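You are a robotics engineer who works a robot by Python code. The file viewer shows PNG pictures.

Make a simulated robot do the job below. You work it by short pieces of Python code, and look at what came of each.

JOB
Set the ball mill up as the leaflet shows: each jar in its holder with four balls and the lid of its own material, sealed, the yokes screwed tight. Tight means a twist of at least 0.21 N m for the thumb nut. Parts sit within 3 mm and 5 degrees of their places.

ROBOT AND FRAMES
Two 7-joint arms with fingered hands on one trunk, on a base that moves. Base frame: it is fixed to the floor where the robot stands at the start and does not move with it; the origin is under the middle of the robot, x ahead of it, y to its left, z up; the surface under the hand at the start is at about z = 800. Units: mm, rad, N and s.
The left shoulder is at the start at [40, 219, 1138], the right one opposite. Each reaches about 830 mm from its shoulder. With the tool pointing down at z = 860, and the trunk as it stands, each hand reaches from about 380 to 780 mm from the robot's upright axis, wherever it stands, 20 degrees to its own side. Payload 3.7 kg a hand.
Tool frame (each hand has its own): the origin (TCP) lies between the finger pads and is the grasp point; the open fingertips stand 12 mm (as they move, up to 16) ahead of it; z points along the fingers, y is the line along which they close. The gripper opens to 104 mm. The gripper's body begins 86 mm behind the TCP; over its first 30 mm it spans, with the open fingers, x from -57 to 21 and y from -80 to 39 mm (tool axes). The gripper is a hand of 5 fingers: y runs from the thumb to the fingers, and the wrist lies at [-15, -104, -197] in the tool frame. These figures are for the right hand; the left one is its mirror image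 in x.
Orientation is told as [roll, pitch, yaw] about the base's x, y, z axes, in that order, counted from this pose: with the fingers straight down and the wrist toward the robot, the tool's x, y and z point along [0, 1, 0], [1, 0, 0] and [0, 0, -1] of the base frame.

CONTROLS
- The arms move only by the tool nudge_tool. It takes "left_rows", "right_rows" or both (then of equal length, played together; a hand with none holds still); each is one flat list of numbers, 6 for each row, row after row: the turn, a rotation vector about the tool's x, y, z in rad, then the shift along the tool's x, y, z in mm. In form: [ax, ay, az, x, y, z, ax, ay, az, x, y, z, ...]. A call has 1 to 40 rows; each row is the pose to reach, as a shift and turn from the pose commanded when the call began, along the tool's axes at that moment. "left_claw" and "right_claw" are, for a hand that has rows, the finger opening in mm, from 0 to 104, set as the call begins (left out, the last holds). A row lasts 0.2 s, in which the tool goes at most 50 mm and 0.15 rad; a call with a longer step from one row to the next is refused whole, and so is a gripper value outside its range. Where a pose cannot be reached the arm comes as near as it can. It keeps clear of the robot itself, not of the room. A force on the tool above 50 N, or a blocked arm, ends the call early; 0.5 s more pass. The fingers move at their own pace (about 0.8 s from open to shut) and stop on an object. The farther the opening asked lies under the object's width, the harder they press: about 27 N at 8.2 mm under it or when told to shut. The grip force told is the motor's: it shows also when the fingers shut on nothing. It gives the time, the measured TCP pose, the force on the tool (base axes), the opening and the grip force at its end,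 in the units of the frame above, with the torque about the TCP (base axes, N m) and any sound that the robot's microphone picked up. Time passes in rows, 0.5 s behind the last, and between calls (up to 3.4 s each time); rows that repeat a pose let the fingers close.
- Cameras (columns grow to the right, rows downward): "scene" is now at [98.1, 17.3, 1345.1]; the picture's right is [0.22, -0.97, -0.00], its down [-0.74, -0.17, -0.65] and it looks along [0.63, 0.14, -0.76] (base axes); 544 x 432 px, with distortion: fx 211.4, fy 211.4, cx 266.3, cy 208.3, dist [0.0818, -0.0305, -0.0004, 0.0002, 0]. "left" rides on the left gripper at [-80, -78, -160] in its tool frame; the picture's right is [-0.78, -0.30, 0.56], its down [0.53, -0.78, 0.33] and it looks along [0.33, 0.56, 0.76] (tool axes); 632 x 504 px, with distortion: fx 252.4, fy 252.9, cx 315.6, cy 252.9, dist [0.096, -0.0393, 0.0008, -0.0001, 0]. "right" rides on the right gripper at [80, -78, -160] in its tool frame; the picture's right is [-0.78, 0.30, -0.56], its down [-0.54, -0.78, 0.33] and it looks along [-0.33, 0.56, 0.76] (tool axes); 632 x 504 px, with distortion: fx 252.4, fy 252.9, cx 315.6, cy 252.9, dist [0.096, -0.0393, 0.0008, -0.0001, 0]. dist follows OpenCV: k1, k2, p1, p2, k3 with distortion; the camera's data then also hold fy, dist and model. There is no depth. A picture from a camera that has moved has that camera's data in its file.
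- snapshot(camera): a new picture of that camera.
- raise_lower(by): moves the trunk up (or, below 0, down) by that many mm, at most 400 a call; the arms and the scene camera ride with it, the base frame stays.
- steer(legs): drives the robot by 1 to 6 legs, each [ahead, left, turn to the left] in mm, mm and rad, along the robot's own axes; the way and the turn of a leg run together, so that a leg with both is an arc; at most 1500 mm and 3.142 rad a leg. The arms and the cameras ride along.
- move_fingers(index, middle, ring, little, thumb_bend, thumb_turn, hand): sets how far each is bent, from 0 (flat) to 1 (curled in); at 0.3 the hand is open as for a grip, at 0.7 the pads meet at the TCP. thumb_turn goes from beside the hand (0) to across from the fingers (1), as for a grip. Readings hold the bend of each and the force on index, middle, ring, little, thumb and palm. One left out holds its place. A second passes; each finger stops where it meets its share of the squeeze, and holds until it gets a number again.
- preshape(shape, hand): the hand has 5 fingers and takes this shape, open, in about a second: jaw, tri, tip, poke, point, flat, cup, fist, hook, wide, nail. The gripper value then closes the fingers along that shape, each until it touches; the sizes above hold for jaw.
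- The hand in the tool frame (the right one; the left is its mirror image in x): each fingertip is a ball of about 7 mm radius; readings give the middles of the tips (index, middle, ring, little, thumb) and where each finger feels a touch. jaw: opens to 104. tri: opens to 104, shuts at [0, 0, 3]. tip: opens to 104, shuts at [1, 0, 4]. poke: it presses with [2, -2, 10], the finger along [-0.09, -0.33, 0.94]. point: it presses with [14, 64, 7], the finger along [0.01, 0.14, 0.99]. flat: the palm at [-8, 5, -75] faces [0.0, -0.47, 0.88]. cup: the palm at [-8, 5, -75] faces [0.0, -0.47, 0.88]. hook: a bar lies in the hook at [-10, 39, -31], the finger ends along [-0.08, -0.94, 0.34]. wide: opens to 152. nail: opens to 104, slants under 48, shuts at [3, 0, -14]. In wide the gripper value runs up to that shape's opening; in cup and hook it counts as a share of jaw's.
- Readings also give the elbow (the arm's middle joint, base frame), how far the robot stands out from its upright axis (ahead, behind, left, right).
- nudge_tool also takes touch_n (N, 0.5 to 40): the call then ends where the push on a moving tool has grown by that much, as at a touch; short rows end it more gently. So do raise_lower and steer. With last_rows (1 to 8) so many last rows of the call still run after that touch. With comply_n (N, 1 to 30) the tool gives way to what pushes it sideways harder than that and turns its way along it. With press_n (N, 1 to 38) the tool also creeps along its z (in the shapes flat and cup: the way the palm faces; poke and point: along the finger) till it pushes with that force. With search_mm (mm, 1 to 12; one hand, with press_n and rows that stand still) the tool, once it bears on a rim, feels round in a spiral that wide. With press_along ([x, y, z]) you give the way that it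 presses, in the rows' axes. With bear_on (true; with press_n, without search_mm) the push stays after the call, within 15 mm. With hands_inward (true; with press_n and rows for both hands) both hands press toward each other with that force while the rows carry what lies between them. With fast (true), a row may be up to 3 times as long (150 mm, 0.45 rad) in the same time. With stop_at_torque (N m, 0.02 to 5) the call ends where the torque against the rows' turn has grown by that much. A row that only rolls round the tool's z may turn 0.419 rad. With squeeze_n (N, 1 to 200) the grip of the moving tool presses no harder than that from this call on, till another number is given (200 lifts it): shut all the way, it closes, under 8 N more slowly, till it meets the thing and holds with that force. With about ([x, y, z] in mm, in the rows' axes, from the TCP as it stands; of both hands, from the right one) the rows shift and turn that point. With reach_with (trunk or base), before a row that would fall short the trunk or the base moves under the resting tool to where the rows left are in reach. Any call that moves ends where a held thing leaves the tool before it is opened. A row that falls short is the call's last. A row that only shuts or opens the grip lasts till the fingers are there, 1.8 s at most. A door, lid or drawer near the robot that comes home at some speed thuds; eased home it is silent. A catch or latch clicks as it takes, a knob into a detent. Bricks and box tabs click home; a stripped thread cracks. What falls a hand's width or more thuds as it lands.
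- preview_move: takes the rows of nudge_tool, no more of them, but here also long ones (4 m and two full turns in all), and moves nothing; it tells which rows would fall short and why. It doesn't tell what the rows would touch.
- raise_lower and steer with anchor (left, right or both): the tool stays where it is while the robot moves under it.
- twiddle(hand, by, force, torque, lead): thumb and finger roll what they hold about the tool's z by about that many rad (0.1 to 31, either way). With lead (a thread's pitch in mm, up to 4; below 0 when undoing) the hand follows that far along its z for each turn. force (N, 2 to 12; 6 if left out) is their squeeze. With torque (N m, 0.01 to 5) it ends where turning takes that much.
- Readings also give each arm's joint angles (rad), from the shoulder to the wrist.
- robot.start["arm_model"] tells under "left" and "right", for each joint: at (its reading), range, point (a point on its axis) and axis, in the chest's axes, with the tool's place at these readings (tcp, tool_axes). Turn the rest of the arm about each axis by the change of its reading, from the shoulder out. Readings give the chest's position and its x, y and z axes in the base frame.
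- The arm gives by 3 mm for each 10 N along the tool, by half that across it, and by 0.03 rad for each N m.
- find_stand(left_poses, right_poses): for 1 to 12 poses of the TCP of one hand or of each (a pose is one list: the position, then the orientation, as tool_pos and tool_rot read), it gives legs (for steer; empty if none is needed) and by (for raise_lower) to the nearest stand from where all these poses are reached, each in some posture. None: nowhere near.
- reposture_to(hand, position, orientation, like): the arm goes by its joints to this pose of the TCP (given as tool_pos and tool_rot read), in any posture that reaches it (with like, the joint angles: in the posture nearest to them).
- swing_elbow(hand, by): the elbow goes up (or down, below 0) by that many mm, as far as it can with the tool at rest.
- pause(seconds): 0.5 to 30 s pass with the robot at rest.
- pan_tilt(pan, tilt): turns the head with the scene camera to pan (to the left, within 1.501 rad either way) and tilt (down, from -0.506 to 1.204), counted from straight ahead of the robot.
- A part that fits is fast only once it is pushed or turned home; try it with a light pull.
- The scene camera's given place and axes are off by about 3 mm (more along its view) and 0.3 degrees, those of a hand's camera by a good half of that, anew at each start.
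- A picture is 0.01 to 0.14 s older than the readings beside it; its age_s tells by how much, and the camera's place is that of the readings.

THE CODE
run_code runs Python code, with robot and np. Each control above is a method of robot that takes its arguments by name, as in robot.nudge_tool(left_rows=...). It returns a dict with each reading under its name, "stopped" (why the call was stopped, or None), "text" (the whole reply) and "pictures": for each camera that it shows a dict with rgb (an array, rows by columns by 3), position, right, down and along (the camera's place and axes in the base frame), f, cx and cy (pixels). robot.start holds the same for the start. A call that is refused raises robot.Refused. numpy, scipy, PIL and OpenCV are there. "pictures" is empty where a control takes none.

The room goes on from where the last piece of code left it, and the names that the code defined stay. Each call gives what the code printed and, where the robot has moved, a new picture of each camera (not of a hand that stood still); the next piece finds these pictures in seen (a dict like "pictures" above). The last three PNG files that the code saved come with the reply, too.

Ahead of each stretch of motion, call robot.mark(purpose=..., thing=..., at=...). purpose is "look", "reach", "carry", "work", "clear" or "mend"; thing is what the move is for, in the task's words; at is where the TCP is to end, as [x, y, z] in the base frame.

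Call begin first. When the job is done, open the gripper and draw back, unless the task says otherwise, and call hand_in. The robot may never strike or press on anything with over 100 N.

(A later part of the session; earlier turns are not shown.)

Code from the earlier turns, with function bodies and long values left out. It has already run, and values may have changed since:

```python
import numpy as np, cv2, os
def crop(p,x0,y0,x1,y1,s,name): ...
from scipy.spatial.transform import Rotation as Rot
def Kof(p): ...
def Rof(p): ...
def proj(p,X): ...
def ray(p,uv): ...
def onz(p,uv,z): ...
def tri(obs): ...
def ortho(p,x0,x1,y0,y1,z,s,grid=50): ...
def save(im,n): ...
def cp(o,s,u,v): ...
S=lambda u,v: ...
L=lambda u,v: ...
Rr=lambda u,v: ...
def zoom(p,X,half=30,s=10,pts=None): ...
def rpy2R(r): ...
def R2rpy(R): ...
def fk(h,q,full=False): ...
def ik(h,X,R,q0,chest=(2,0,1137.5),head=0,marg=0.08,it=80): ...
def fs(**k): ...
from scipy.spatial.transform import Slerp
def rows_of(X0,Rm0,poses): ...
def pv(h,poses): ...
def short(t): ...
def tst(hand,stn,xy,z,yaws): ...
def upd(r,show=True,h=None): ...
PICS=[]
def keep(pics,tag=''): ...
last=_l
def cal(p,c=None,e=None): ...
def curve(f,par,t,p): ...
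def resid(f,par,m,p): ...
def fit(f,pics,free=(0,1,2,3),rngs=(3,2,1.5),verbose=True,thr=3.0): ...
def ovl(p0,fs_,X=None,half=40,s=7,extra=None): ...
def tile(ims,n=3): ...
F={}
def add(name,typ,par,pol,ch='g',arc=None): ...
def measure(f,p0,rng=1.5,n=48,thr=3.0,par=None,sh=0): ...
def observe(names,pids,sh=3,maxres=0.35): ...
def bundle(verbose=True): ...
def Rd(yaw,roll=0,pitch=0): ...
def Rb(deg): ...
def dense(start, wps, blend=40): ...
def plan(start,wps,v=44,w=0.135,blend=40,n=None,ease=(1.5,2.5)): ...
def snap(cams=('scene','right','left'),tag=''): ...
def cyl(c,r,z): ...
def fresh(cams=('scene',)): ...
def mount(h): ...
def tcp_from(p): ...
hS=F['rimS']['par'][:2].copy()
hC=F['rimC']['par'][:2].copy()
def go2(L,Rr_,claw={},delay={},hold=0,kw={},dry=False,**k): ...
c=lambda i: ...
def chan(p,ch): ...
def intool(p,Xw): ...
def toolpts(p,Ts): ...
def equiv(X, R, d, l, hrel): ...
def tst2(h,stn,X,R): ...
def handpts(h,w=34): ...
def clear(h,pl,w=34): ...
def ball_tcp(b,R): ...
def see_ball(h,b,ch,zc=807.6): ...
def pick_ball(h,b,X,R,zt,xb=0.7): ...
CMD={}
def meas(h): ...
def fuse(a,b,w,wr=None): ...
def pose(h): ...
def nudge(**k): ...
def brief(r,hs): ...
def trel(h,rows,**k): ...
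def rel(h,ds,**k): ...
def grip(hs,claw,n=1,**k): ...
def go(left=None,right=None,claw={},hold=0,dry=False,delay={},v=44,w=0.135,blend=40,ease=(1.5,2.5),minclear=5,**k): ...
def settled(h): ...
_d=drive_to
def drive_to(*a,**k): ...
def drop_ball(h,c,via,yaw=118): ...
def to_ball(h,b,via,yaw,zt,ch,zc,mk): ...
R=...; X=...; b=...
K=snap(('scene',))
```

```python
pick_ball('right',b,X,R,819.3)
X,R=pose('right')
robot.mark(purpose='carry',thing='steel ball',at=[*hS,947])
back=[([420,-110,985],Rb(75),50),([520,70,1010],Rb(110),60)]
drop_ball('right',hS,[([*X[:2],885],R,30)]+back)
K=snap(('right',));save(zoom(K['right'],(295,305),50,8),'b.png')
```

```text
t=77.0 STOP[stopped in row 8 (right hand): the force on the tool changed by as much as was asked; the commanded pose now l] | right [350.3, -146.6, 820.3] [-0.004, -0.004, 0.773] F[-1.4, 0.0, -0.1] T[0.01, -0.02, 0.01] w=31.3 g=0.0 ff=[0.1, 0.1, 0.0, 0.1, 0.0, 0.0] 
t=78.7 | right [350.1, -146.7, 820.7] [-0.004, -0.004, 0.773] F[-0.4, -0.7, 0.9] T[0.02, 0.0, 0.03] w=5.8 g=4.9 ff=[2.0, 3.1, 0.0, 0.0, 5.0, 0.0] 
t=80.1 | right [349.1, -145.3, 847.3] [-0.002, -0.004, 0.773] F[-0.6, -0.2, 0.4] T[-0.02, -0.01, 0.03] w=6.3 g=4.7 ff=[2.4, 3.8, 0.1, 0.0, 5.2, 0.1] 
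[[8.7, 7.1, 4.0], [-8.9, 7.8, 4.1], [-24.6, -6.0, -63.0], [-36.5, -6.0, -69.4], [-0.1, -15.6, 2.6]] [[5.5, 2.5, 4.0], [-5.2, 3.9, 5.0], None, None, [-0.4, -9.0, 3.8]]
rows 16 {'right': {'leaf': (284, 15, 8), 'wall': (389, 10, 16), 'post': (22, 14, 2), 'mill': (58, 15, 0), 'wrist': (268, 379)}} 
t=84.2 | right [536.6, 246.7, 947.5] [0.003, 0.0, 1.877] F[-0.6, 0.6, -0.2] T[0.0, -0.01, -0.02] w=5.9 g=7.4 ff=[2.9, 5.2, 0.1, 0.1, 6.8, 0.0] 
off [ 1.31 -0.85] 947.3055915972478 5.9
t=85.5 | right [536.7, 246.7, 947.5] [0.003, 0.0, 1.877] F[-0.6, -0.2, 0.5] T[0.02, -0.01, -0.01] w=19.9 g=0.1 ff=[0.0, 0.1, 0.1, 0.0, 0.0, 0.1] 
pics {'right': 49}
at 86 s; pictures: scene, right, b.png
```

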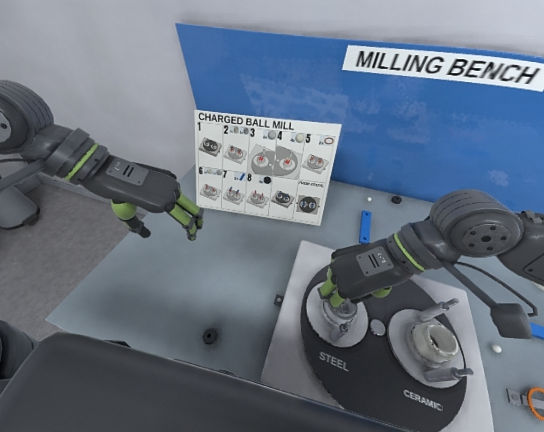

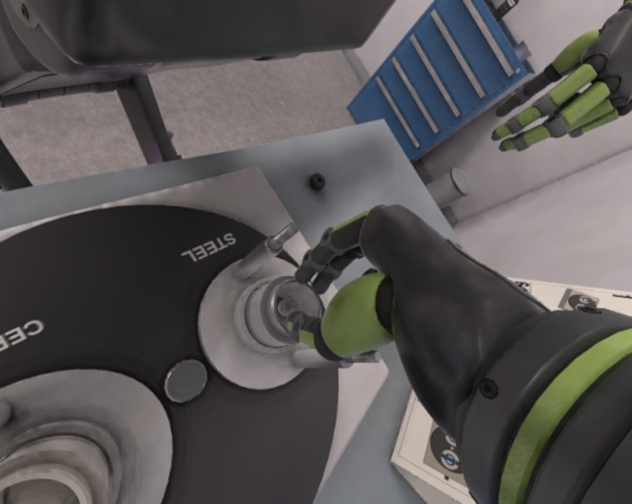

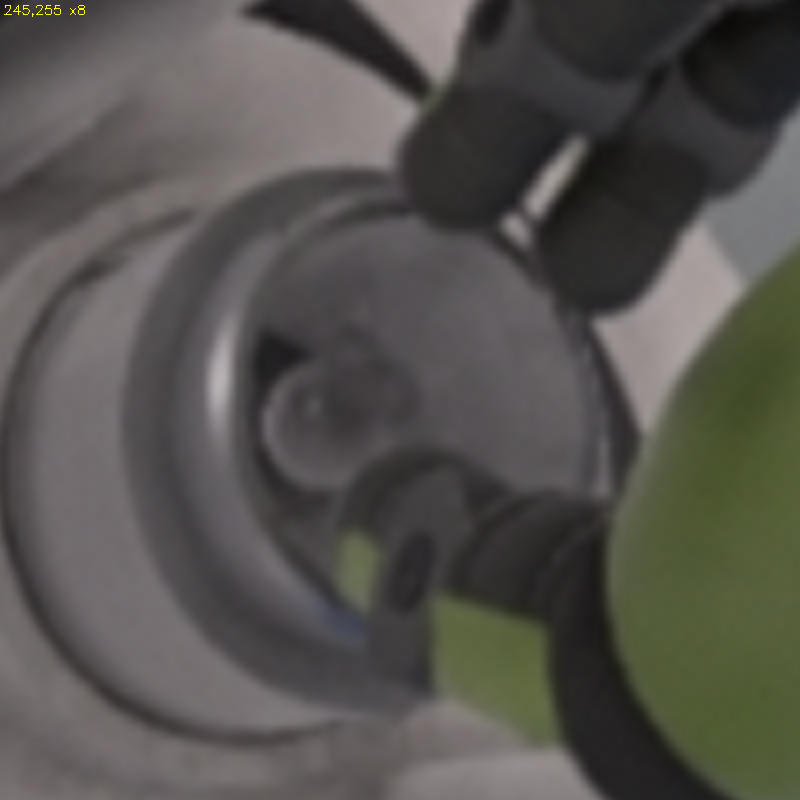

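```python
K=snap(('right',));p=cal(K['right'])
for z in(888,892,896,900,905):
    q=onz(p,cp((245,255),8,328,425),z);print(z,q[:2]-hS,np.linalg.norm(q[:2]-hS))
def enh(im,lo=None,hi=None):
    lo=np.percentile(im,1) if lo is None else lo;hi=np.percentile(im,99) if hi is None else hi
    return np.clip((im.astype(float)-lo)/(hi-lo)*255,0,255).astype(np.uint8)
save(tile([enh(ovl(K['right'],[cyl(hS,19.2,883),cyl(hS,19.2,931)],half=35,s=12),20,150),enh(ovl(PICS[47],[cyl(hS,19.2,883),cyl(hS,19.2,931)],half=21,s=20),20,190)],2),'a.png')
```

```text
pics {'right': 50}
888 [ 4.78 11.13] 12.1103901460705
892 [3.76 9.15] 9.887688487590431
896 [2.73 7.17] 7.669218940938995
900 [1.7  5.19] 5.460142498078782
905 [0.41 2.72] 2.746742590875792
at 86 s; pictures: a.png
```

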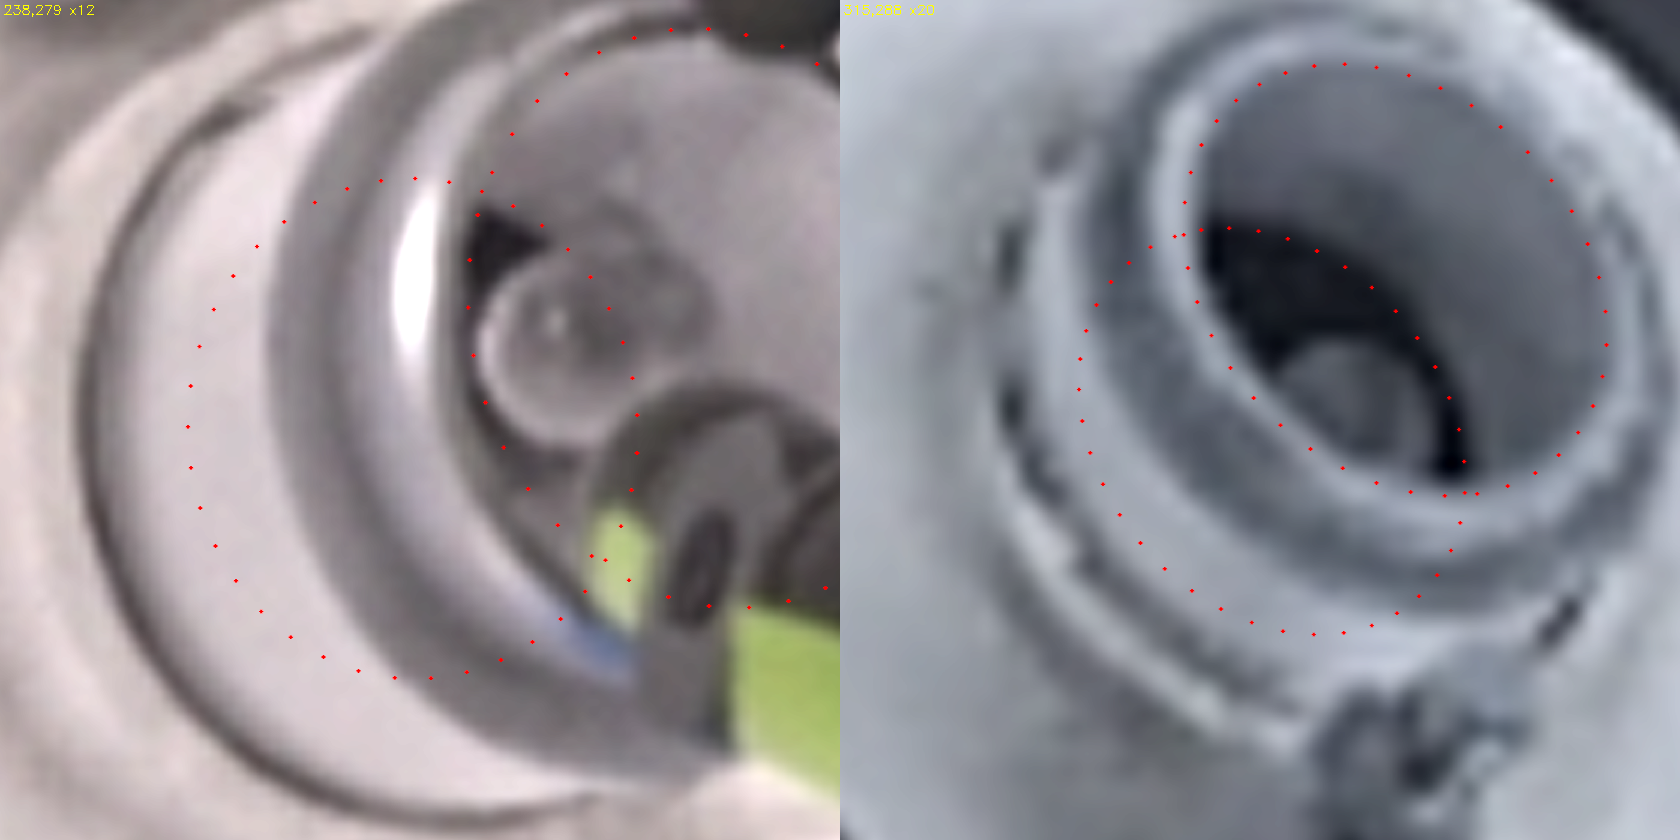

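```python
X,R=pose('right')
robot.mark(purpose='reach',thing='steel ball',at=[342,-186,819])
go(right=[([*X[:2],1015],R)],claw={'right':30})
K=snap(('right','left','scene'))
save(tile([enh(ovl(K['right'],[cyl(hS,19.2,883),cyl(hS,19.2,931)],X=[*hS,905],half=28,s=15),20,150),enh(ovl(K['scene'],[cyl(hS,19.2,883),cyl(hS,19.2,931)],X=[*hS,905],half=21,s=20),20,190)],2),'a.png')
```

```text
rows 4 {'right': {'leaf': (291, 0, 8), 'wall': (392, 3, 16), 'post': (22, 0, 0), 'mill': (69, 0, 1), 'wrist': (268, 275)}} 
t=86.6 | right [535.5, 246.8, 1015.3] [0.001, -0.002, 1.877] F[0.5, 0.0, 0.5] T[0.0, -0.01, 0.01] w=28.5 g=0.1 ff=[0.0, 0.0, 0.0, 0.0, 0.1, 0.1] 
pics {'right': 51, 'left': 52, 'scene': 53}
at 87 s; pictures: scene, right, a.png
```

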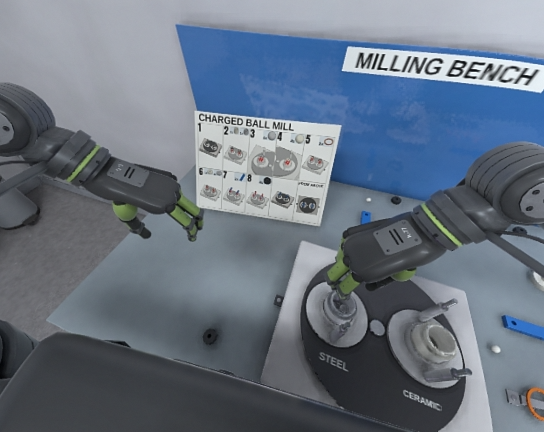

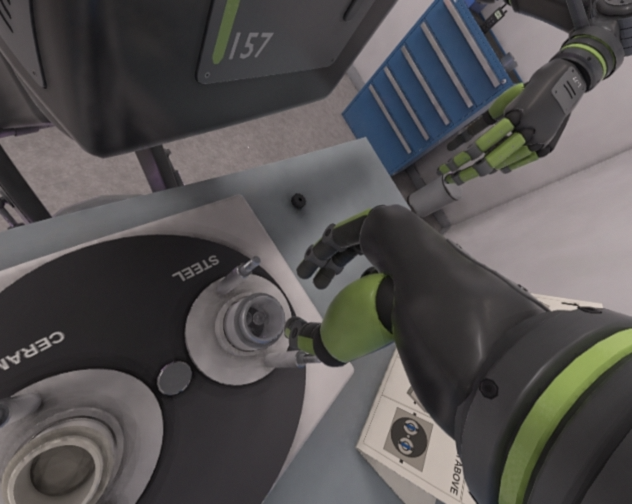

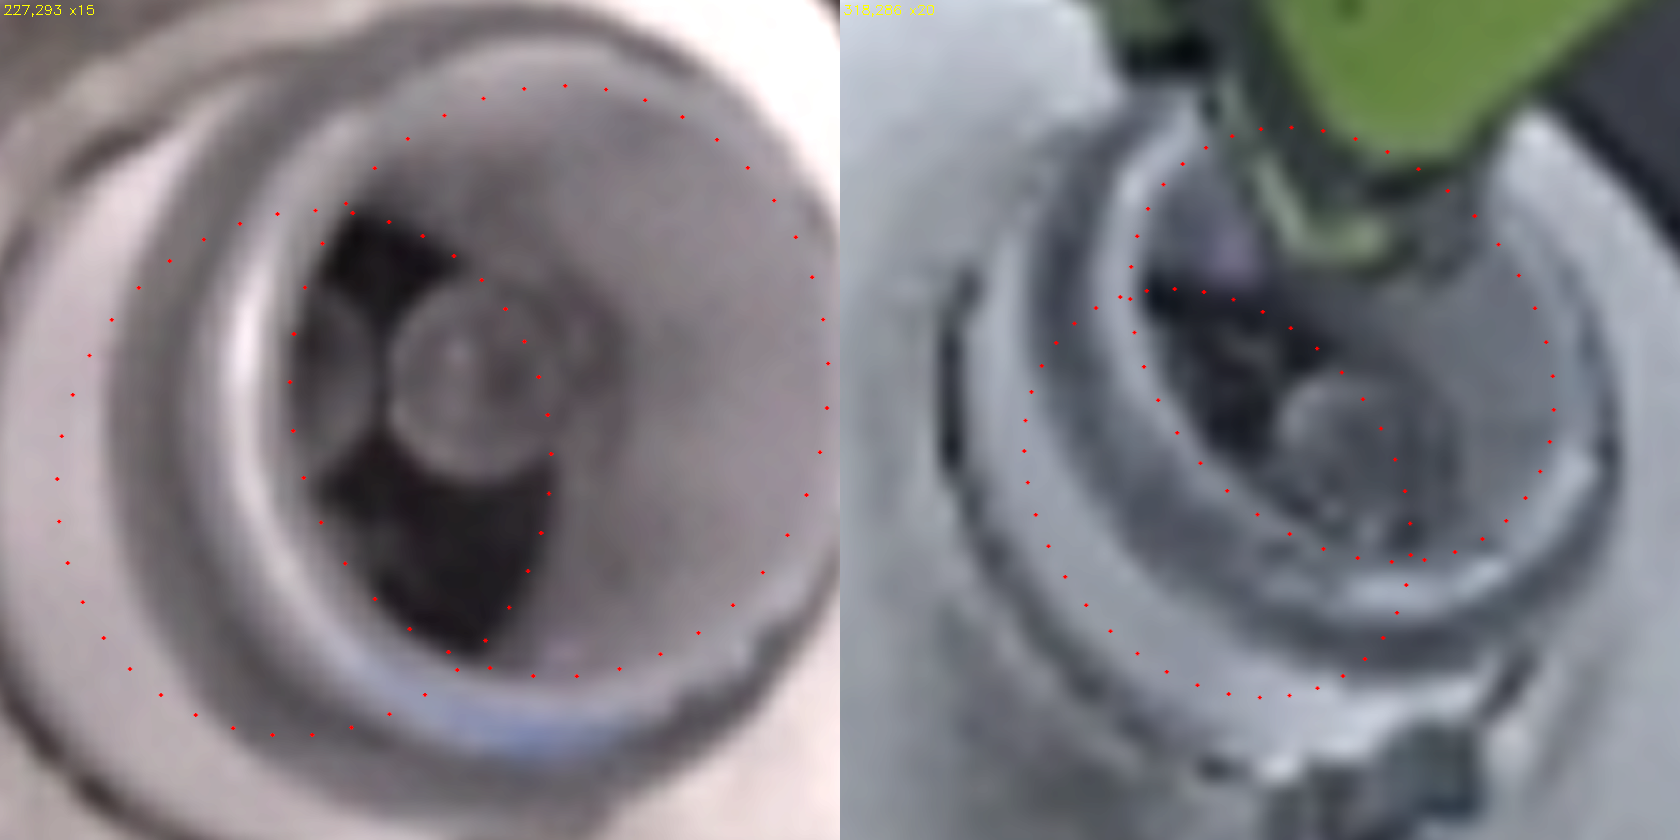

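```python
pr,ps=cal(K['right']),cal(K['scene'])
print('A',onz(pr,cp((227,293),15,490,380),891)[:2]-hS,'B',onz(pr,cp((227,293),15,275,388),891)[:2]-hS,'C',onz(ps,cp((318,286),20,1372-840,462),891)[:2]-hS)
def to_ball(h,b,via,yaw,zt,ch,zc,mk,up=True):
    Rq=Rb(yaw);t=ball_tcp(b,Rq);X,R=pose(h)
    robot.mark(purpose='reach',thing=mk,at=[float(t[0]),float(t[1]),zt])
    go(**{h:([([*X[:2],1010],R,30)] if X[2]<1000 else [])+via+[([*t,zt+60],Rq,30),([*t,zt+20],Rq)]},claw={h:30},hold=1)
    return see_ball(h,b,ch,zc)
b,X,R=to_ball('right',F['S4']['par']+[-1,-1,0,0],back[::-1],55,819,'g',814.5,'steel ball')
K2=snap(('scene',))
save(enh(ovl(K2['scene'],[cyl(hS,19.2,883),cyl(hS,19.2,931)],X=[*hS,905],half=21,s=20),20,190),'b.png')
```

```text
A [ 4.32 11.08] B [-7.55 -0.79] C [  2.57 -13.63]
rows 15 {'right': {'leaf': (320, 0, 8), 'wall': (390, 2, 16), 'post': (33, 3, 11), 'mill': (105, 7, 0), 'wrist': (267, 425)}} 
t=90.8 | right [344.6, -185.7, 837.8] [0.002, -0.003, 0.772] F[-0.5, 0.0, 0.0] T[0.0, 0.0, -0.01] w=28.5 g=0.0 ff=[0.0, 0.0, 0.1, 0.1, 0.1, 0.0] 
ball [ 342.79 -185.41  814.5     7.3 ] [(54, 48, 0.27)]
tcp [ 344.32 -185.53  838.42] ball in tool [ 1.14 -1.05 23.92]
pics {'scene': 55}
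at 91 s; pictures: scene, right, a.png, b.png
```

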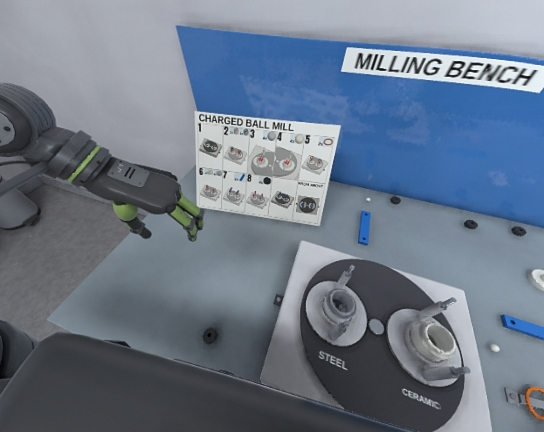

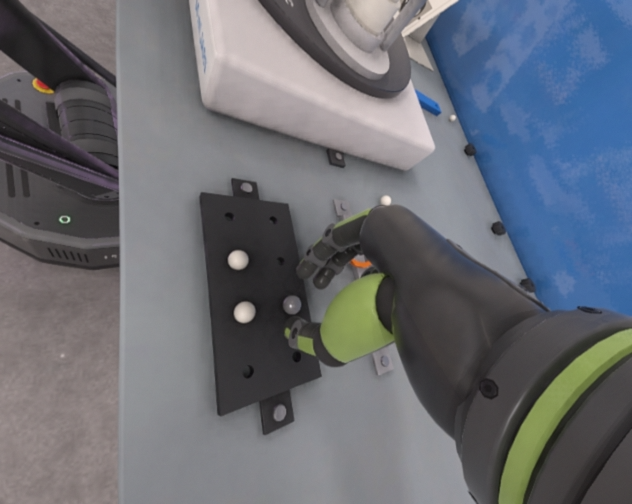

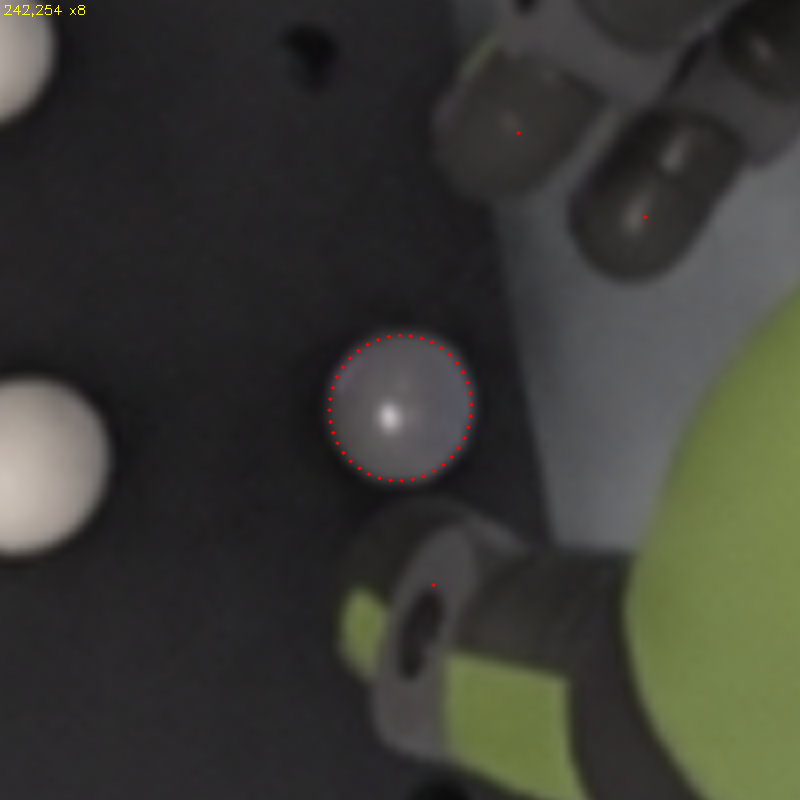

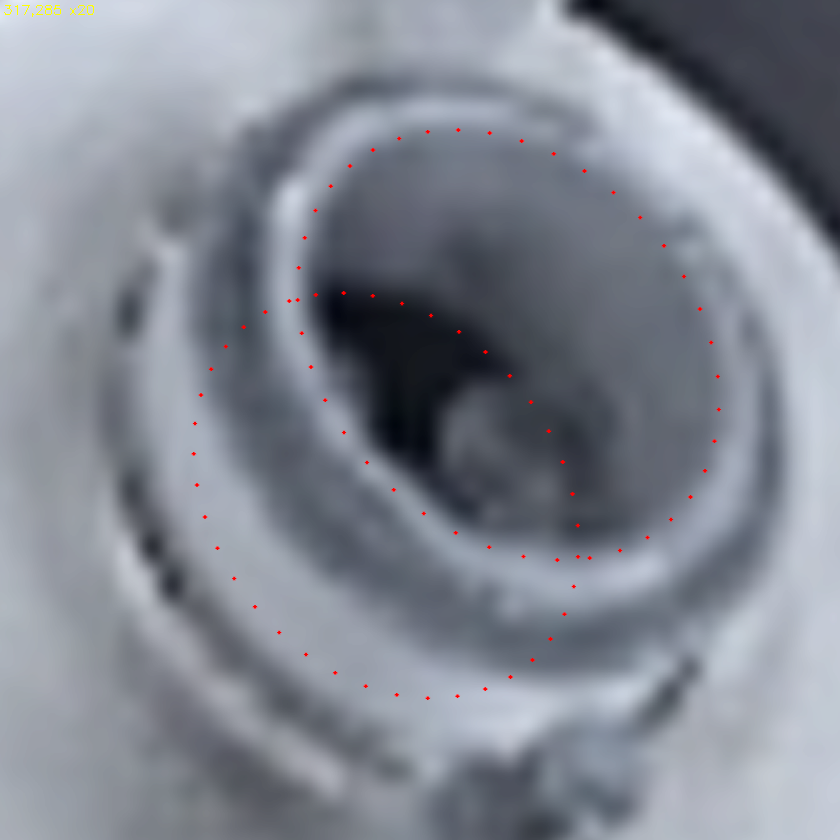

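```python
def ball_in_tool(h):
    t=np.array(last[h+'_fingertips']);fm=(t[0]+t[1])/2
    return np.array([(fm[0]+t[4][0])/2,(fm[1]+t[4][1])/2+1.5])
def drop_ball(h,c,via,yaw=118,tol=5):
    Rq=Rb(yaw if h=='right' else -yaw);t=c-Rq[:2,:2]@ball_in_tool(h)
    go(**{h:via+[([*t,1008],Rq,35),([*t,947],Rq)]},hold=1)
    p,X,R=settled(h);d=c-X[:2]-R[:2,:2]@ball_in_tool(h);print('off',d,X[2],last[h+'_width'])
    if not(4<last[h+'_width']<10 and last[h+'_finger forces'][4]>2): raise RuntimeError('ball not held')
    if np.linalg.norm(d)>tol or X[2]>952: rel(h,[[*d,947-X[2]]])
    r=grip([h],20,n=1)
pick_ball('right',b,X,R,819.6)
X,R=pose('right')
robot.mark(purpose='carry',thing='steel ball',at=[hS[0]+7,hS[1]-1,947])
drop_ball('right',hS+[7,-0.7],[([*X[:2],885],R,30)]+back,tol=2.2)
X,R=pose('right')
robot.mark(purpose='reach',thing='ceramic ball',at=[949,97,812])
go(right=[([*X[:2],1015],R)],claw={'right':30})
K=snap(('right','scene'))
save(tile([enh(ovl(K['right'],[cyl(hS,19.2,883),cyl(hS,19.2,931)],X=[*hS,905],half=28,s=15),20,150),enh(ovl(K['scene'],[cyl(hS,19.2,883),cyl(hS,19.2,931)],X=[*hS,905],half=21,s=20),20,190)],2),'a.png')
```

```text
t=92.7 STOP[stopped in row 7 (right hand): the force on the tool changed by as much as was asked; the commanded pose now l] | right [342.4, -186.2, 820.3] [0.003, -0.001, 0.769] F[0.1, 0.7, 0.4] T[0.0, 0.02, 0.02] w=28.8 g=0.1 ff=[0.1, 0.1, 0.1, 0.1, 0.0, 0.0] 
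t=94.2 | right [342.2, -186.1, 820.4] [0.003, -0.001, 0.769] F[0.9, -0.6, 0.3] T[0.0, 0.03, 0.03] w=7.2 g=7.3 ff=[3.3, 3.6, 0.0, 0.0, 6.2, 0.0] 
t=95.4 | right [340.3, -186.6, 847.4] [-0.001, -0.001, 0.771] F[-0.4, 0.0, 0.9] T[0.01, -0.01, 0.02] w=6.5 g=6.3 ff=[3.3, 4.3, 0.0, 0.0, 6.6, 0.0] 
[[8.2, 9.0, 4.0], [-8.4, 10.4, 4.3], [-24.8, -5.1, -64.7], [-36.0, -5.2, -71.3], [0.3, -12.6, 2.4]] [[5.0, 3.9, 5.5], [-5.1, 6.5, 5.5], None, None, [-0.1, -6.6, 4.2]]
rows 16 {'right': {'leaf': (278, 15, 8), 'wall': (384, 15, 16), 'post': (20, 15, 9), 'mill': (58, 15, 0), 'wrist': (274, 418)}} 
t=99.9 | right [545.3, 245.1, 947.0] [0.004, 0.0, 1.874] F[0.7, -0.6, -0.1] T[0.01, -0.02, 0.0] w=6.5 g=7.6 ff=[3.0, 4.3, 0.1, 0.0, 6.2, 0.1] 
off [0.4  0.77] 948.0812599948799 6.5
t=101.2 | right [545.3, 245.1, 947.1] [0.004, 0.0, 1.874] F[0.2, 0.4, 0.4] T[-0.01, 0.02, 0.02] w=20.4 g=0.0 ff=[0.1, 0.0, 0.0, 0.1, 0.0, 0.1] 
rows 4 {'right': {'leaf': (283, 0, 8), 'wall': (383, 0, 16), 'post': (25, 0, 11), 'mill': (69, 0, 1), 'wrist': (276, 282)}} 
t=102.3 | right [542.7, 244.4, 1013.0] [0.002, 0.0, 1.873] F[-0.9, -0.2, -0.3] T[0.01, 0.03, 0.01] w=29.6 g=0.1 ff=[0.0, 0.1, 0.1, 0.0, 0.1, 0.0] 
pics {'right': 57, 'scene': 58}
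at 102 s; pictures: scene, right, a.png
```

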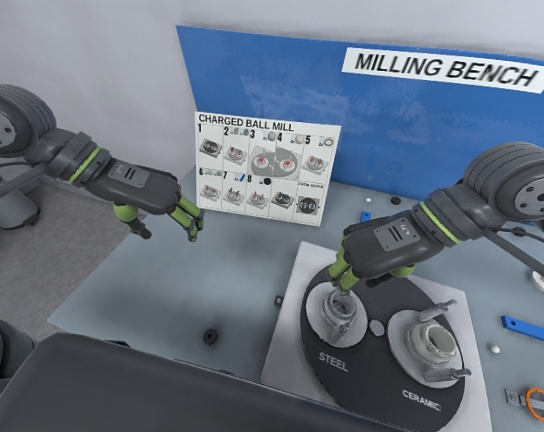

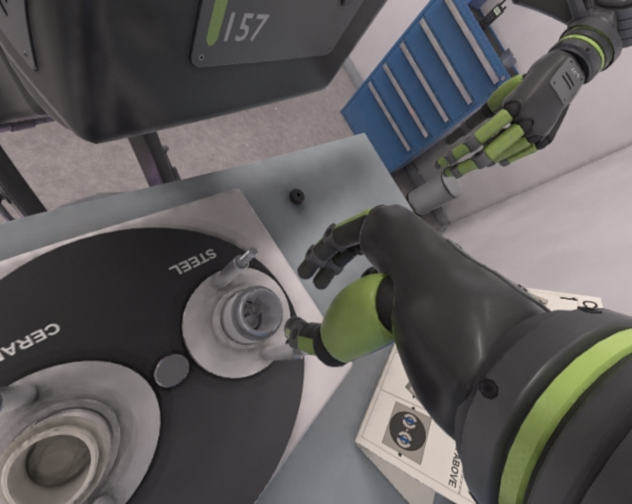

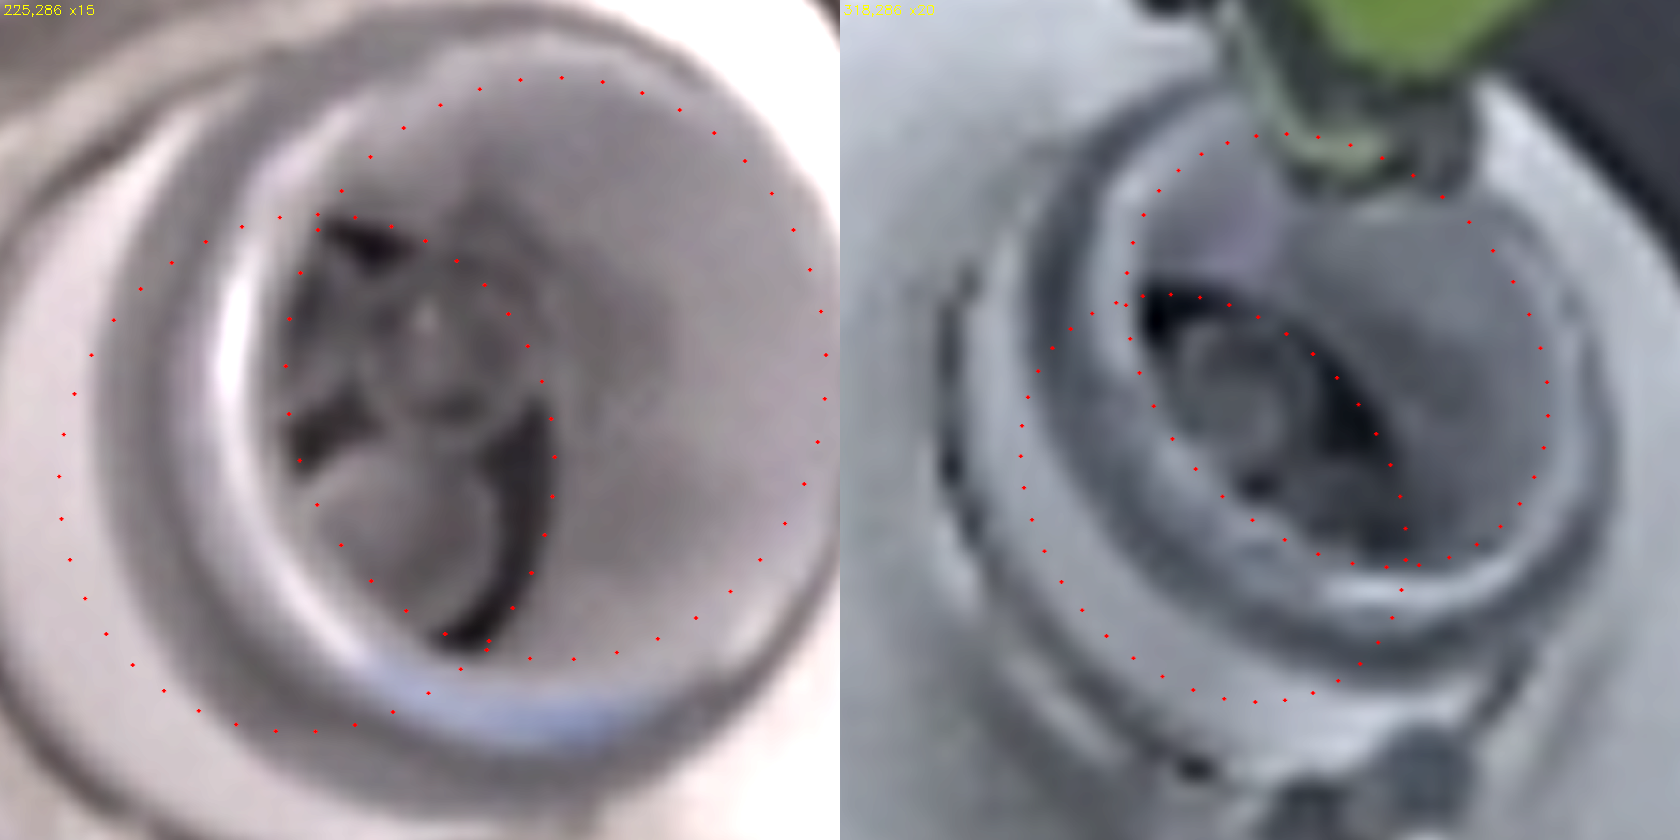

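```python
pr,ps=cal(K['right']),cal(K['scene'])
Xb,e=tri([(pr,cp((225,286),15,400,538)),(ps,cp((318,286),20,1245-840,385))]);print(Xb-[*hS,0],e)
b,X,R=to_ball('right',[949.4,97.4],[([760,130,1010],Rb(50),70)],15,812,'g',807.6,'ceramic ball')
```

```text
[  7.65  -2.04 891.3 ] [array([0.48, 0.23]), array([0.07, 0.33])]
rows 17 {'right': {'leaf': (66, 16, 17), 'wall': (14, 16, 3), 'post': (23, 2, 0), 'mill': (122, 6, 11), 'wrist': (283, 549)}} 
t=106.2 | right [951.3, 96.9, 831.6] [-0.002, -0.003, 0.079] F[-0.8, -0.2, -0.2] T[0.01, 0.03, 0.02] w=29.6 g=0.0 ff=[0.0, 0.0, 0.0, 0.0, 0.0, 0.1] 
ball [947.93  98.58 807.6    7.3 ] [(59, 48, 0.25)]
tcp [949.41  97.49 831.81] ball in tool [ 1.26 -1.44 24.21]
at 106 s; pictures: scene, right, a.png
```

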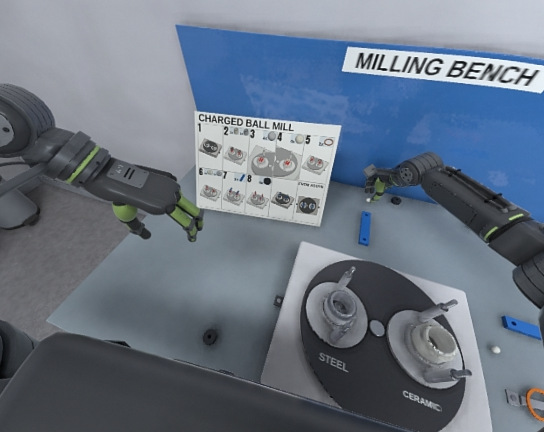

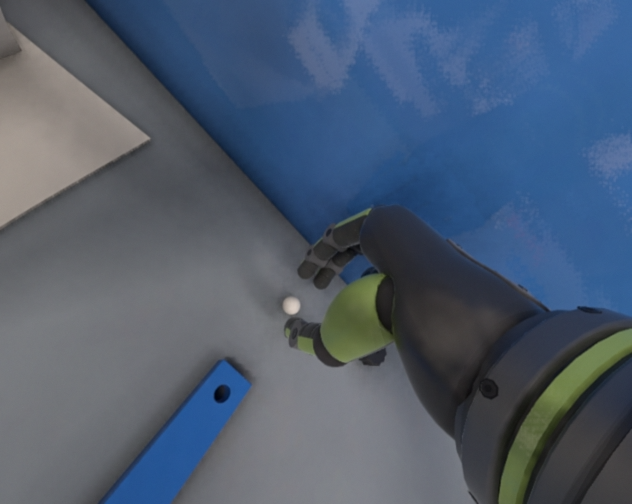

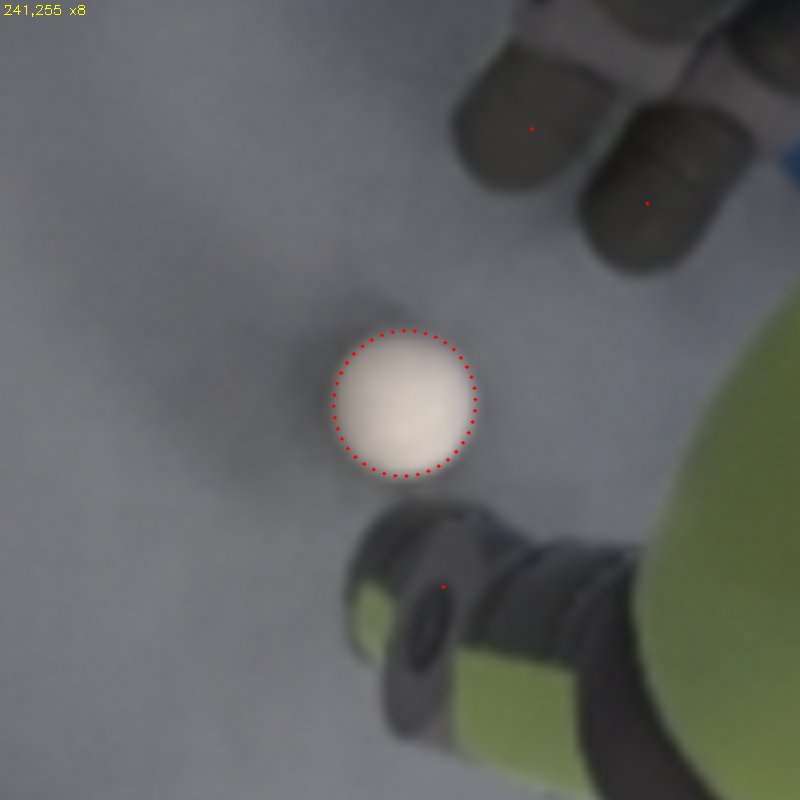

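```python
pick_ball('right',b,X,R,812.2)
X,R=pose('right')
robot.mark(purpose='carry',thing='ceramic ball',at=[hC[0]-5,hC[1],947])
drop_ball('right',hC+[-5,0],[([915,92,905],R,40),([720,80,1010],None,70)],tol=4)
b,X,R=to_ball('right',[544,-98.3],[([530,-40,1005],Rb(95),50)],80,812,'g',807.6,'ceramic ball')
```

```text
t=108.9 STOP[stopped in row 10 (right hand): the force on the tool changed by as much as was asked; the commanded pose now ] | right [948.5, 98.1, 811.7] [-0.002, -0.003, 0.079] F[-0.5, 0.0, 1.4] T[0.0, 0.02, 0.03] w=30.1 g=0.0 ff=[0.1, 0.0, 0.1, 0.1, 0.6, 0.0] 
t=110.4 | right [948.4, 98.1, 811.8] [-0.002, -0.003, 0.079] F[-0.3, 0.5, 1.0] T[0.03, 0.01, -0.03] w=7.4 g=4.7 ff=[2.2, 3.4, 0.0, 0.0, 6.2, 0.1] 
t=111.7 | right [947.2, 98.4, 840.4] [-0.002, -0.005, 0.079] F[0.5, -0.5, 1.2] T[0.0, -0.03, 0.0] w=5.9 g=6.5 ff=[3.0, 4.5, 0.1, 0.0, 6.4, 0.0] 
[[7.4, 10.4, 3.9], [-7.9, 10.4, 3.8], [-25.4, -4.8, -64.8], [-36.4, -4.7, -69.7], [-0.7, -12.1, 2.8]] [[5.2, 5.8, 5.7], [-4.7, 7.0, 5.1], None, None, [-0.1, -6.1, 4.1]]
rows 19 {'right': {'leaf': (76, 0, 17), 'wall': (22, 0, 5), 'post': (17, 18, 2), 'mill': (58, 18, 0), 'wrist': (272, 537)}} 
t=116.6 | right [503.9, 86.8, 946.5] [0.001, -0.005, 1.873] F[0.5, 0.4, -0.7] T[-0.01, 0.01, 0.0] w=7.6 g=6.9 ff=[3.4, 4.2, 0.1, 0.0, 6.7, 0.0] 
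off [-0.43  1.94] 946.8977619500204 7.6
t=117.8 | right [503.9, 86.8, 946.5] [0.001, -0.005, 1.873] F[0.0, -0.4, -1.0] T[-0.03, 0.0, -0.02] w=19.5 g=0.0 ff=[0.0, 0.0, 0.1, 0.1, 0.0, 0.0] 
rows 11 {'right': {'leaf': (350, 0, 8), 'wall': (366, 9, 6), 'post': (18, 0, 0), 'mill': (14, 9, 2), 'wrist': (275, 415)}} 
t=120.5 | right [542.2, -98.0, 830.6] [0.0, -0.002, 1.208] F[-0.3, 0.7, -0.4] T[0.03, 0.02, -0.02] w=28.9 g=0.0 ff=[0.0, 0.0, 0.0, 0.0, 0.0, 0.0] 
ball [543.21 -99.36 807.6    7.3 ] [(61, 48, 0.01)]
tcp [542.02 -98.45 831.02] ball in tool [-1.49 -0.47 23.41]
at 120 s; pictures: scene, right, a.png
```

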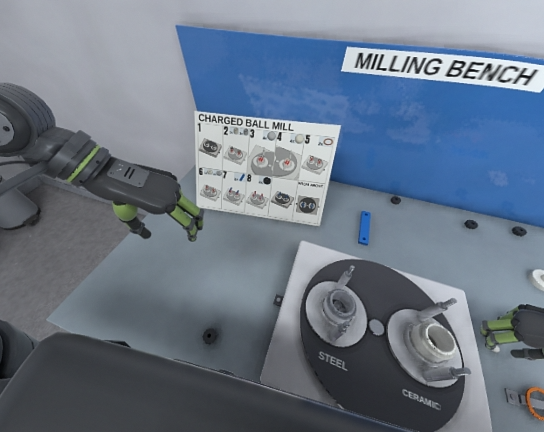

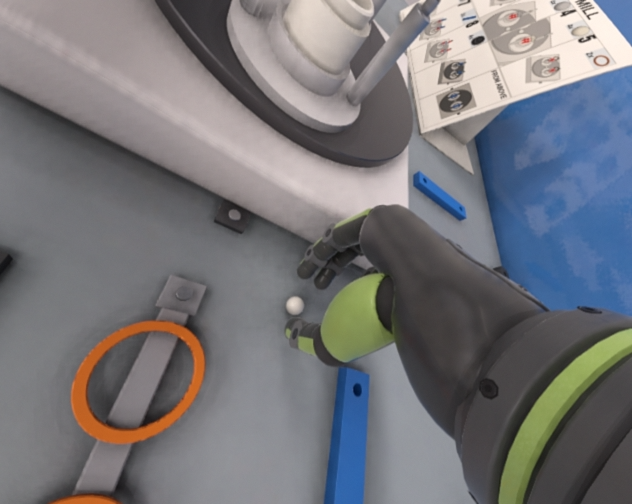

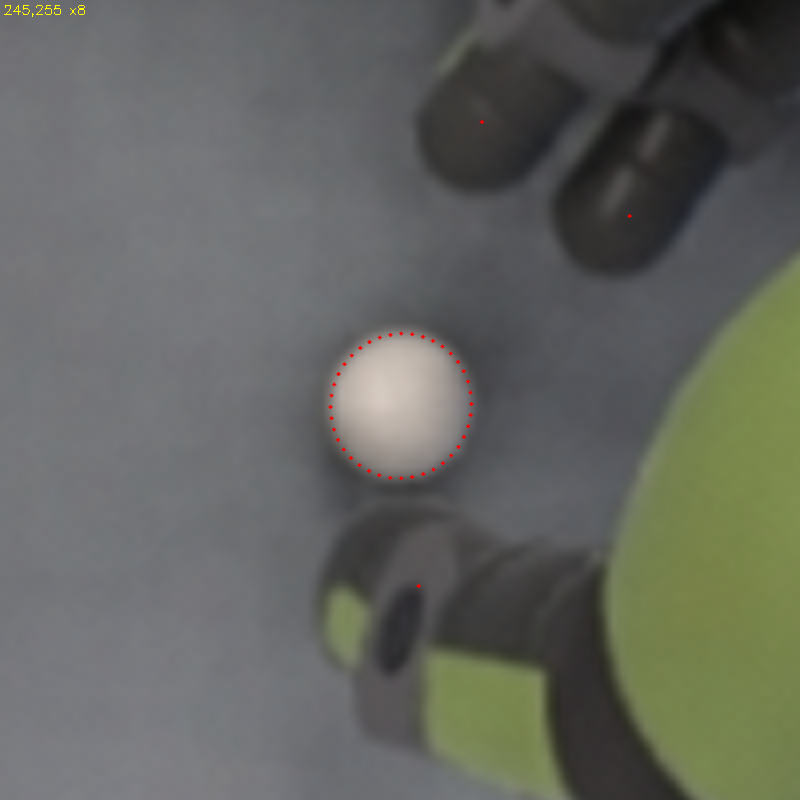

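```python
ringpic=PICS[61]
pick_ball('right',b,X,R,812.2)
X,R=pose('right')
robot.mark(purpose='carry',thing='ceramic ball',at=[hC[0],hC[1]+5,947])
drop_ball('right',hC+[0,5],[([*X[:2],925],R,30),([530,-30,1008],Rb(100),45)],tol=4)
b,X,R=to_ball('right',F['C3']['par']+[-1,-1,0,0],[([420,-100,1000],Rb(80),50)],55,819,'g',814.5,'ceramic ball')
```

```text
t=123.1 STOP[stopped in row 9 (right hand): the force on the tool changed by as much as was asked; the commanded pose now l] | right [544.7, -100.8, 811.7] [0.0, 0.0, 1.208] F[0.1, 0.2, 0.9] T[-0.05, 0.01, 0.03] w=29.6 g=0.0 ff=[0.0, 0.0, 0.0, 0.0, 1.7, 0.0] 
t=125.0 | right [545.3, -98.0, 813.1] [0.0, -0.002, 1.208] F[0.4, 0.1, 1.6] T[0.0, -0.01, -0.02] w=4.6 g=7.2 ff=[3.4, 4.4, 0.0, 0.0, 8.2, 0.0] 
t=126.3 | right [545.9, -99.9, 841.5] [-0.002, -0.002, 1.208] F[-0.8, -0.2, -0.4] T[0.0, 0.0, -0.04] w=4.5 g=7.2 ff=[3.6, 4.3, 0.0, 0.0, 7.4, 0.0] 
[[8.5, 8.9, 3.5], [-8.4, 9.7, 4.0], [-23.9, -5.1, -65.5], [-37.0, -6.2, -70.4], [-0.3, -12.4, 3.5]] [[6.5, 6.2, 5.3], [-5.6, 5.6, 5.1], None, None, [-0.1, -6.8, 3.6]]
rows 11 {'right': {'leaf': (338, 10, 8), 'wall': (365, 0, 6), 'post': (25, 10, 2), 'mill': (22, 0, 2), 'wrist': (274, 408)}} 
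t=128.9 | right [508.2, 94.9, 946.3] [0.001, 0.001, 1.87] F[-0.7, -0.3, -1.2] T[-0.03, 0.0, -0.02] w=4.4 g=7.1 ff=[3.7, 4.6, 0.1, 0.1, 7.0, 0.0] 
off [-0.17 -2.42] 946.8491494930136 4.4
t=130.2 | right [508.2, 94.9, 946.7] [0.0, 0.001, 1.87] F[-0.4, -0.1, 0.1] T[-0.03, -0.01, -0.02] w=19.8 g=0.1 ff=[0.0, 0.0, 0.0, 0.1, 0.0, 0.0] 
rows 13 {'right': {'leaf': (344, 0, 8), 'wall': (392, 0, 16), 'post': (25, 0, 0), 'mill': (72, 0, 1), 'wrist': (273, 382)}} 
t=133.6 | right [310.3, -139.9, 837.8] [0.001, 0.0, 0.776] F[0.2, 0.1, -0.6] T[0.01, 0.0, -0.03] w=28.5 g=0.0 ff=[0.1, 0.0, 0.0, 0.0, 0.0, 0.1] 
ball [ 311.47 -138.13  814.5     7.3 ] [(63, 48, 0.21)]
tcp [ 310.66 -139.53  838.48] ball in tool [ 0.33  1.49 23.99]
at 134 s; pictures: scene, right, a.png
```

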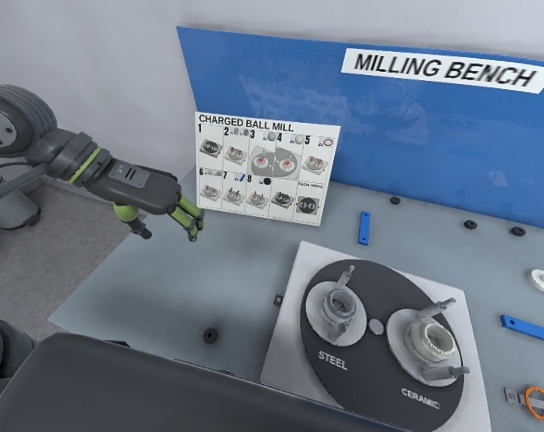

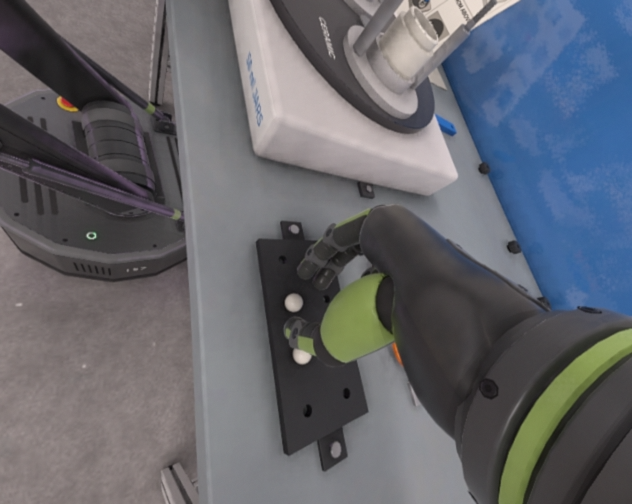

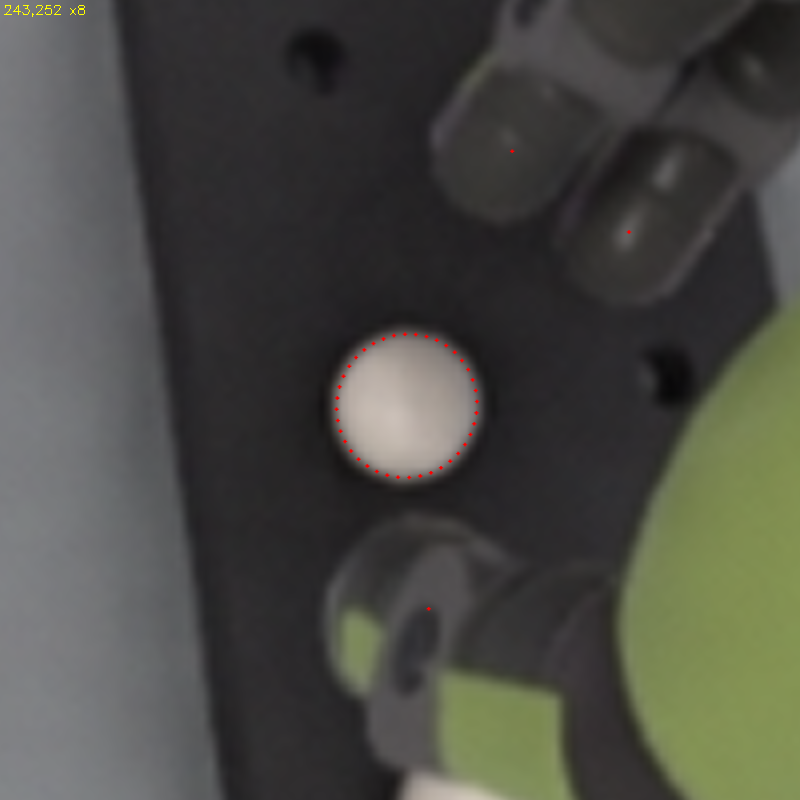

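```python
def held(h): return 2<last[h+'_width']<11 and last[h+'_finger forces'][4]>2 and min(last[h+'_finger forces'][:2])>0.5
def pick_ball(h,b,X,R,zt,xb=0.7):
    bt=R.T@(b-X);dx,dy=bt[0]-xb,bt[1]-0.3;dz=X[2]-zt
    rows=[[dx*.6,dy*.6,4],[dx,dy,8]]+[[dx,dy,z] for z in np.arange(12,dz-3,4)]+[[dx,dy,dz+k] for k in(-3,-1.5,0,1,2,3)]
    r=trel(h,rows,touch_n=1.5)
    if not r['stopped']: raise RuntimeError('no touch')
    r=grip([h],0,n=2,squeeze_n=7)
    r=trel(h,[[0,0,-1],[0,0,-5],[0,0,-14],[0,0,-28]])
    if not held(h): raise RuntimeError('ball not held')
def drop_ball(h,c,via,yaw=118,tol=5):
    Rq=Rb(yaw if h=='right' else -yaw);t=c-Rq[:2,:2]@ball_in_tool(h)
    go(**{h:via+[([*t,1008],Rq,35),([*t,947],Rq)]},hold=1)
    p,X,R=settled(h);d=c-X[:2]-R[:2,:2]@ball_in_tool(h);print('off',d,X[2],last[h+'_width'])
    if not held(h): raise RuntimeError('ball not held')
    if np.linalg.norm(d)>tol or X[2]>952: rel(h,[[*d,947-X[2]]])
    r=grip([h],20,n=1)
pick_ball('right',b,X,R,819.8)
X,R=pose('right')
robot.mark(purpose='carry',thing='ceramic ball',at=[hC[0],hC[1]-5,947])
drop_ball('right',hC+[0,-5],[([*X[:2],885],R,30),([410,-100,1000],Rb(80),50)],tol=4)
X,R=pose('right')
robot.mark(purpose='reach',thing='ceramic ball',at=[303,-178,819])
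go(right=[([*X[:2],1015],R)],claw={'right':30})
K=snap(('right','scene'))
save(tile([enh(ovl(K['right'],[cyl(hC,19.2,883),cyl(hC,19.2,931)],X=[*hC,905],half=28,s=15),20,190),enh(ovl(K['scene'],[cyl(hC,19.2,883),cyl(hC,19.2,931)],X=[*hC,905],half=28,s=15),20,220)],2),'a.png')
```

```text
t=135.7 STOP[stopped in row 8 (right hand): the force on the tool changed by as much as was asked; the commanded pose now l] | right [310.6, -140.0, 820.1] [0.001, 0.0, 0.776] F[-0.2, -0.1, -0.2] T[0.01, 0.03, -0.02] w=28.6 g=0.0 ff=[0.0, 0.0, 0.0, 0.0, 0.1, 0.0] 
t=137.2 | right [310.7, -140.0, 820.2] [0.001, 0.0, 0.776] F[0.7, 0.8, 1.3] T[-0.01, 0.0, -0.03] w=6.0 g=6.7 ff=[3.1, 3.7, 0.1, 0.1, 6.0, 0.0] 
t=138.5 | right [312.6, -138.9, 848.9] [0.001, 0.0, 0.776] F[-0.2, 0.7, -0.6] T[0.03, -0.03, 0.02] w=6.3 g=6.3 ff=[3.1, 3.7, 0.1, 0.0, 6.4, 0.1] 
rows 13 {'right': {'leaf': (342, 12, 8), 'wall': (390, 10, 16), 'post': (19, 11, 2), 'mill': (58, 12, 0), 'wrist': (283, 378)}} 
t=141.5 | right [508.8, 82.7, 946.8] [-0.002, 0.003, 1.87] F[-0.1, 0.1, 1.0] T[0.01, -0.03, 0.0] w=5.6 g=6.4 ff=[3.3, 4.4, 0.1, 0.0, 6.6, 0.0] 
off [ 0.31 -0.47] 947.9079660069832 5.6
t=142.8 | right [508.9, 82.6, 947.2] [-0.004, 0.004, 1.868] F[-0.3, 0.6, 0.5] T[0.0, -0.02, 0.0] w=18.5 g=0.0 ff=[0.1, 0.0, 0.0, 0.0, 0.0, 0.0] 
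rows 4 {'right': {'leaf': (347, 0, 8), 'wall': (390, 0, 16), 'post': (22, 0, 2), 'mill': (69, 0, 0), 'wrist': (281, 287)}} 
t=144.0 | right [509.8, 82.7, 1016.1] [-0.005, 0.006, 1.871] F[-0.6, 0.0, 0.1] T[-0.03, 0.03, 0.04] w=29.1 g=0.1 ff=[0.0, 0.1, 0.0, 0.0, 0.1, 0.0] 
pics {'right': 65, 'scene': 66}
at 144 s; pictures: scene, right, a.png
```

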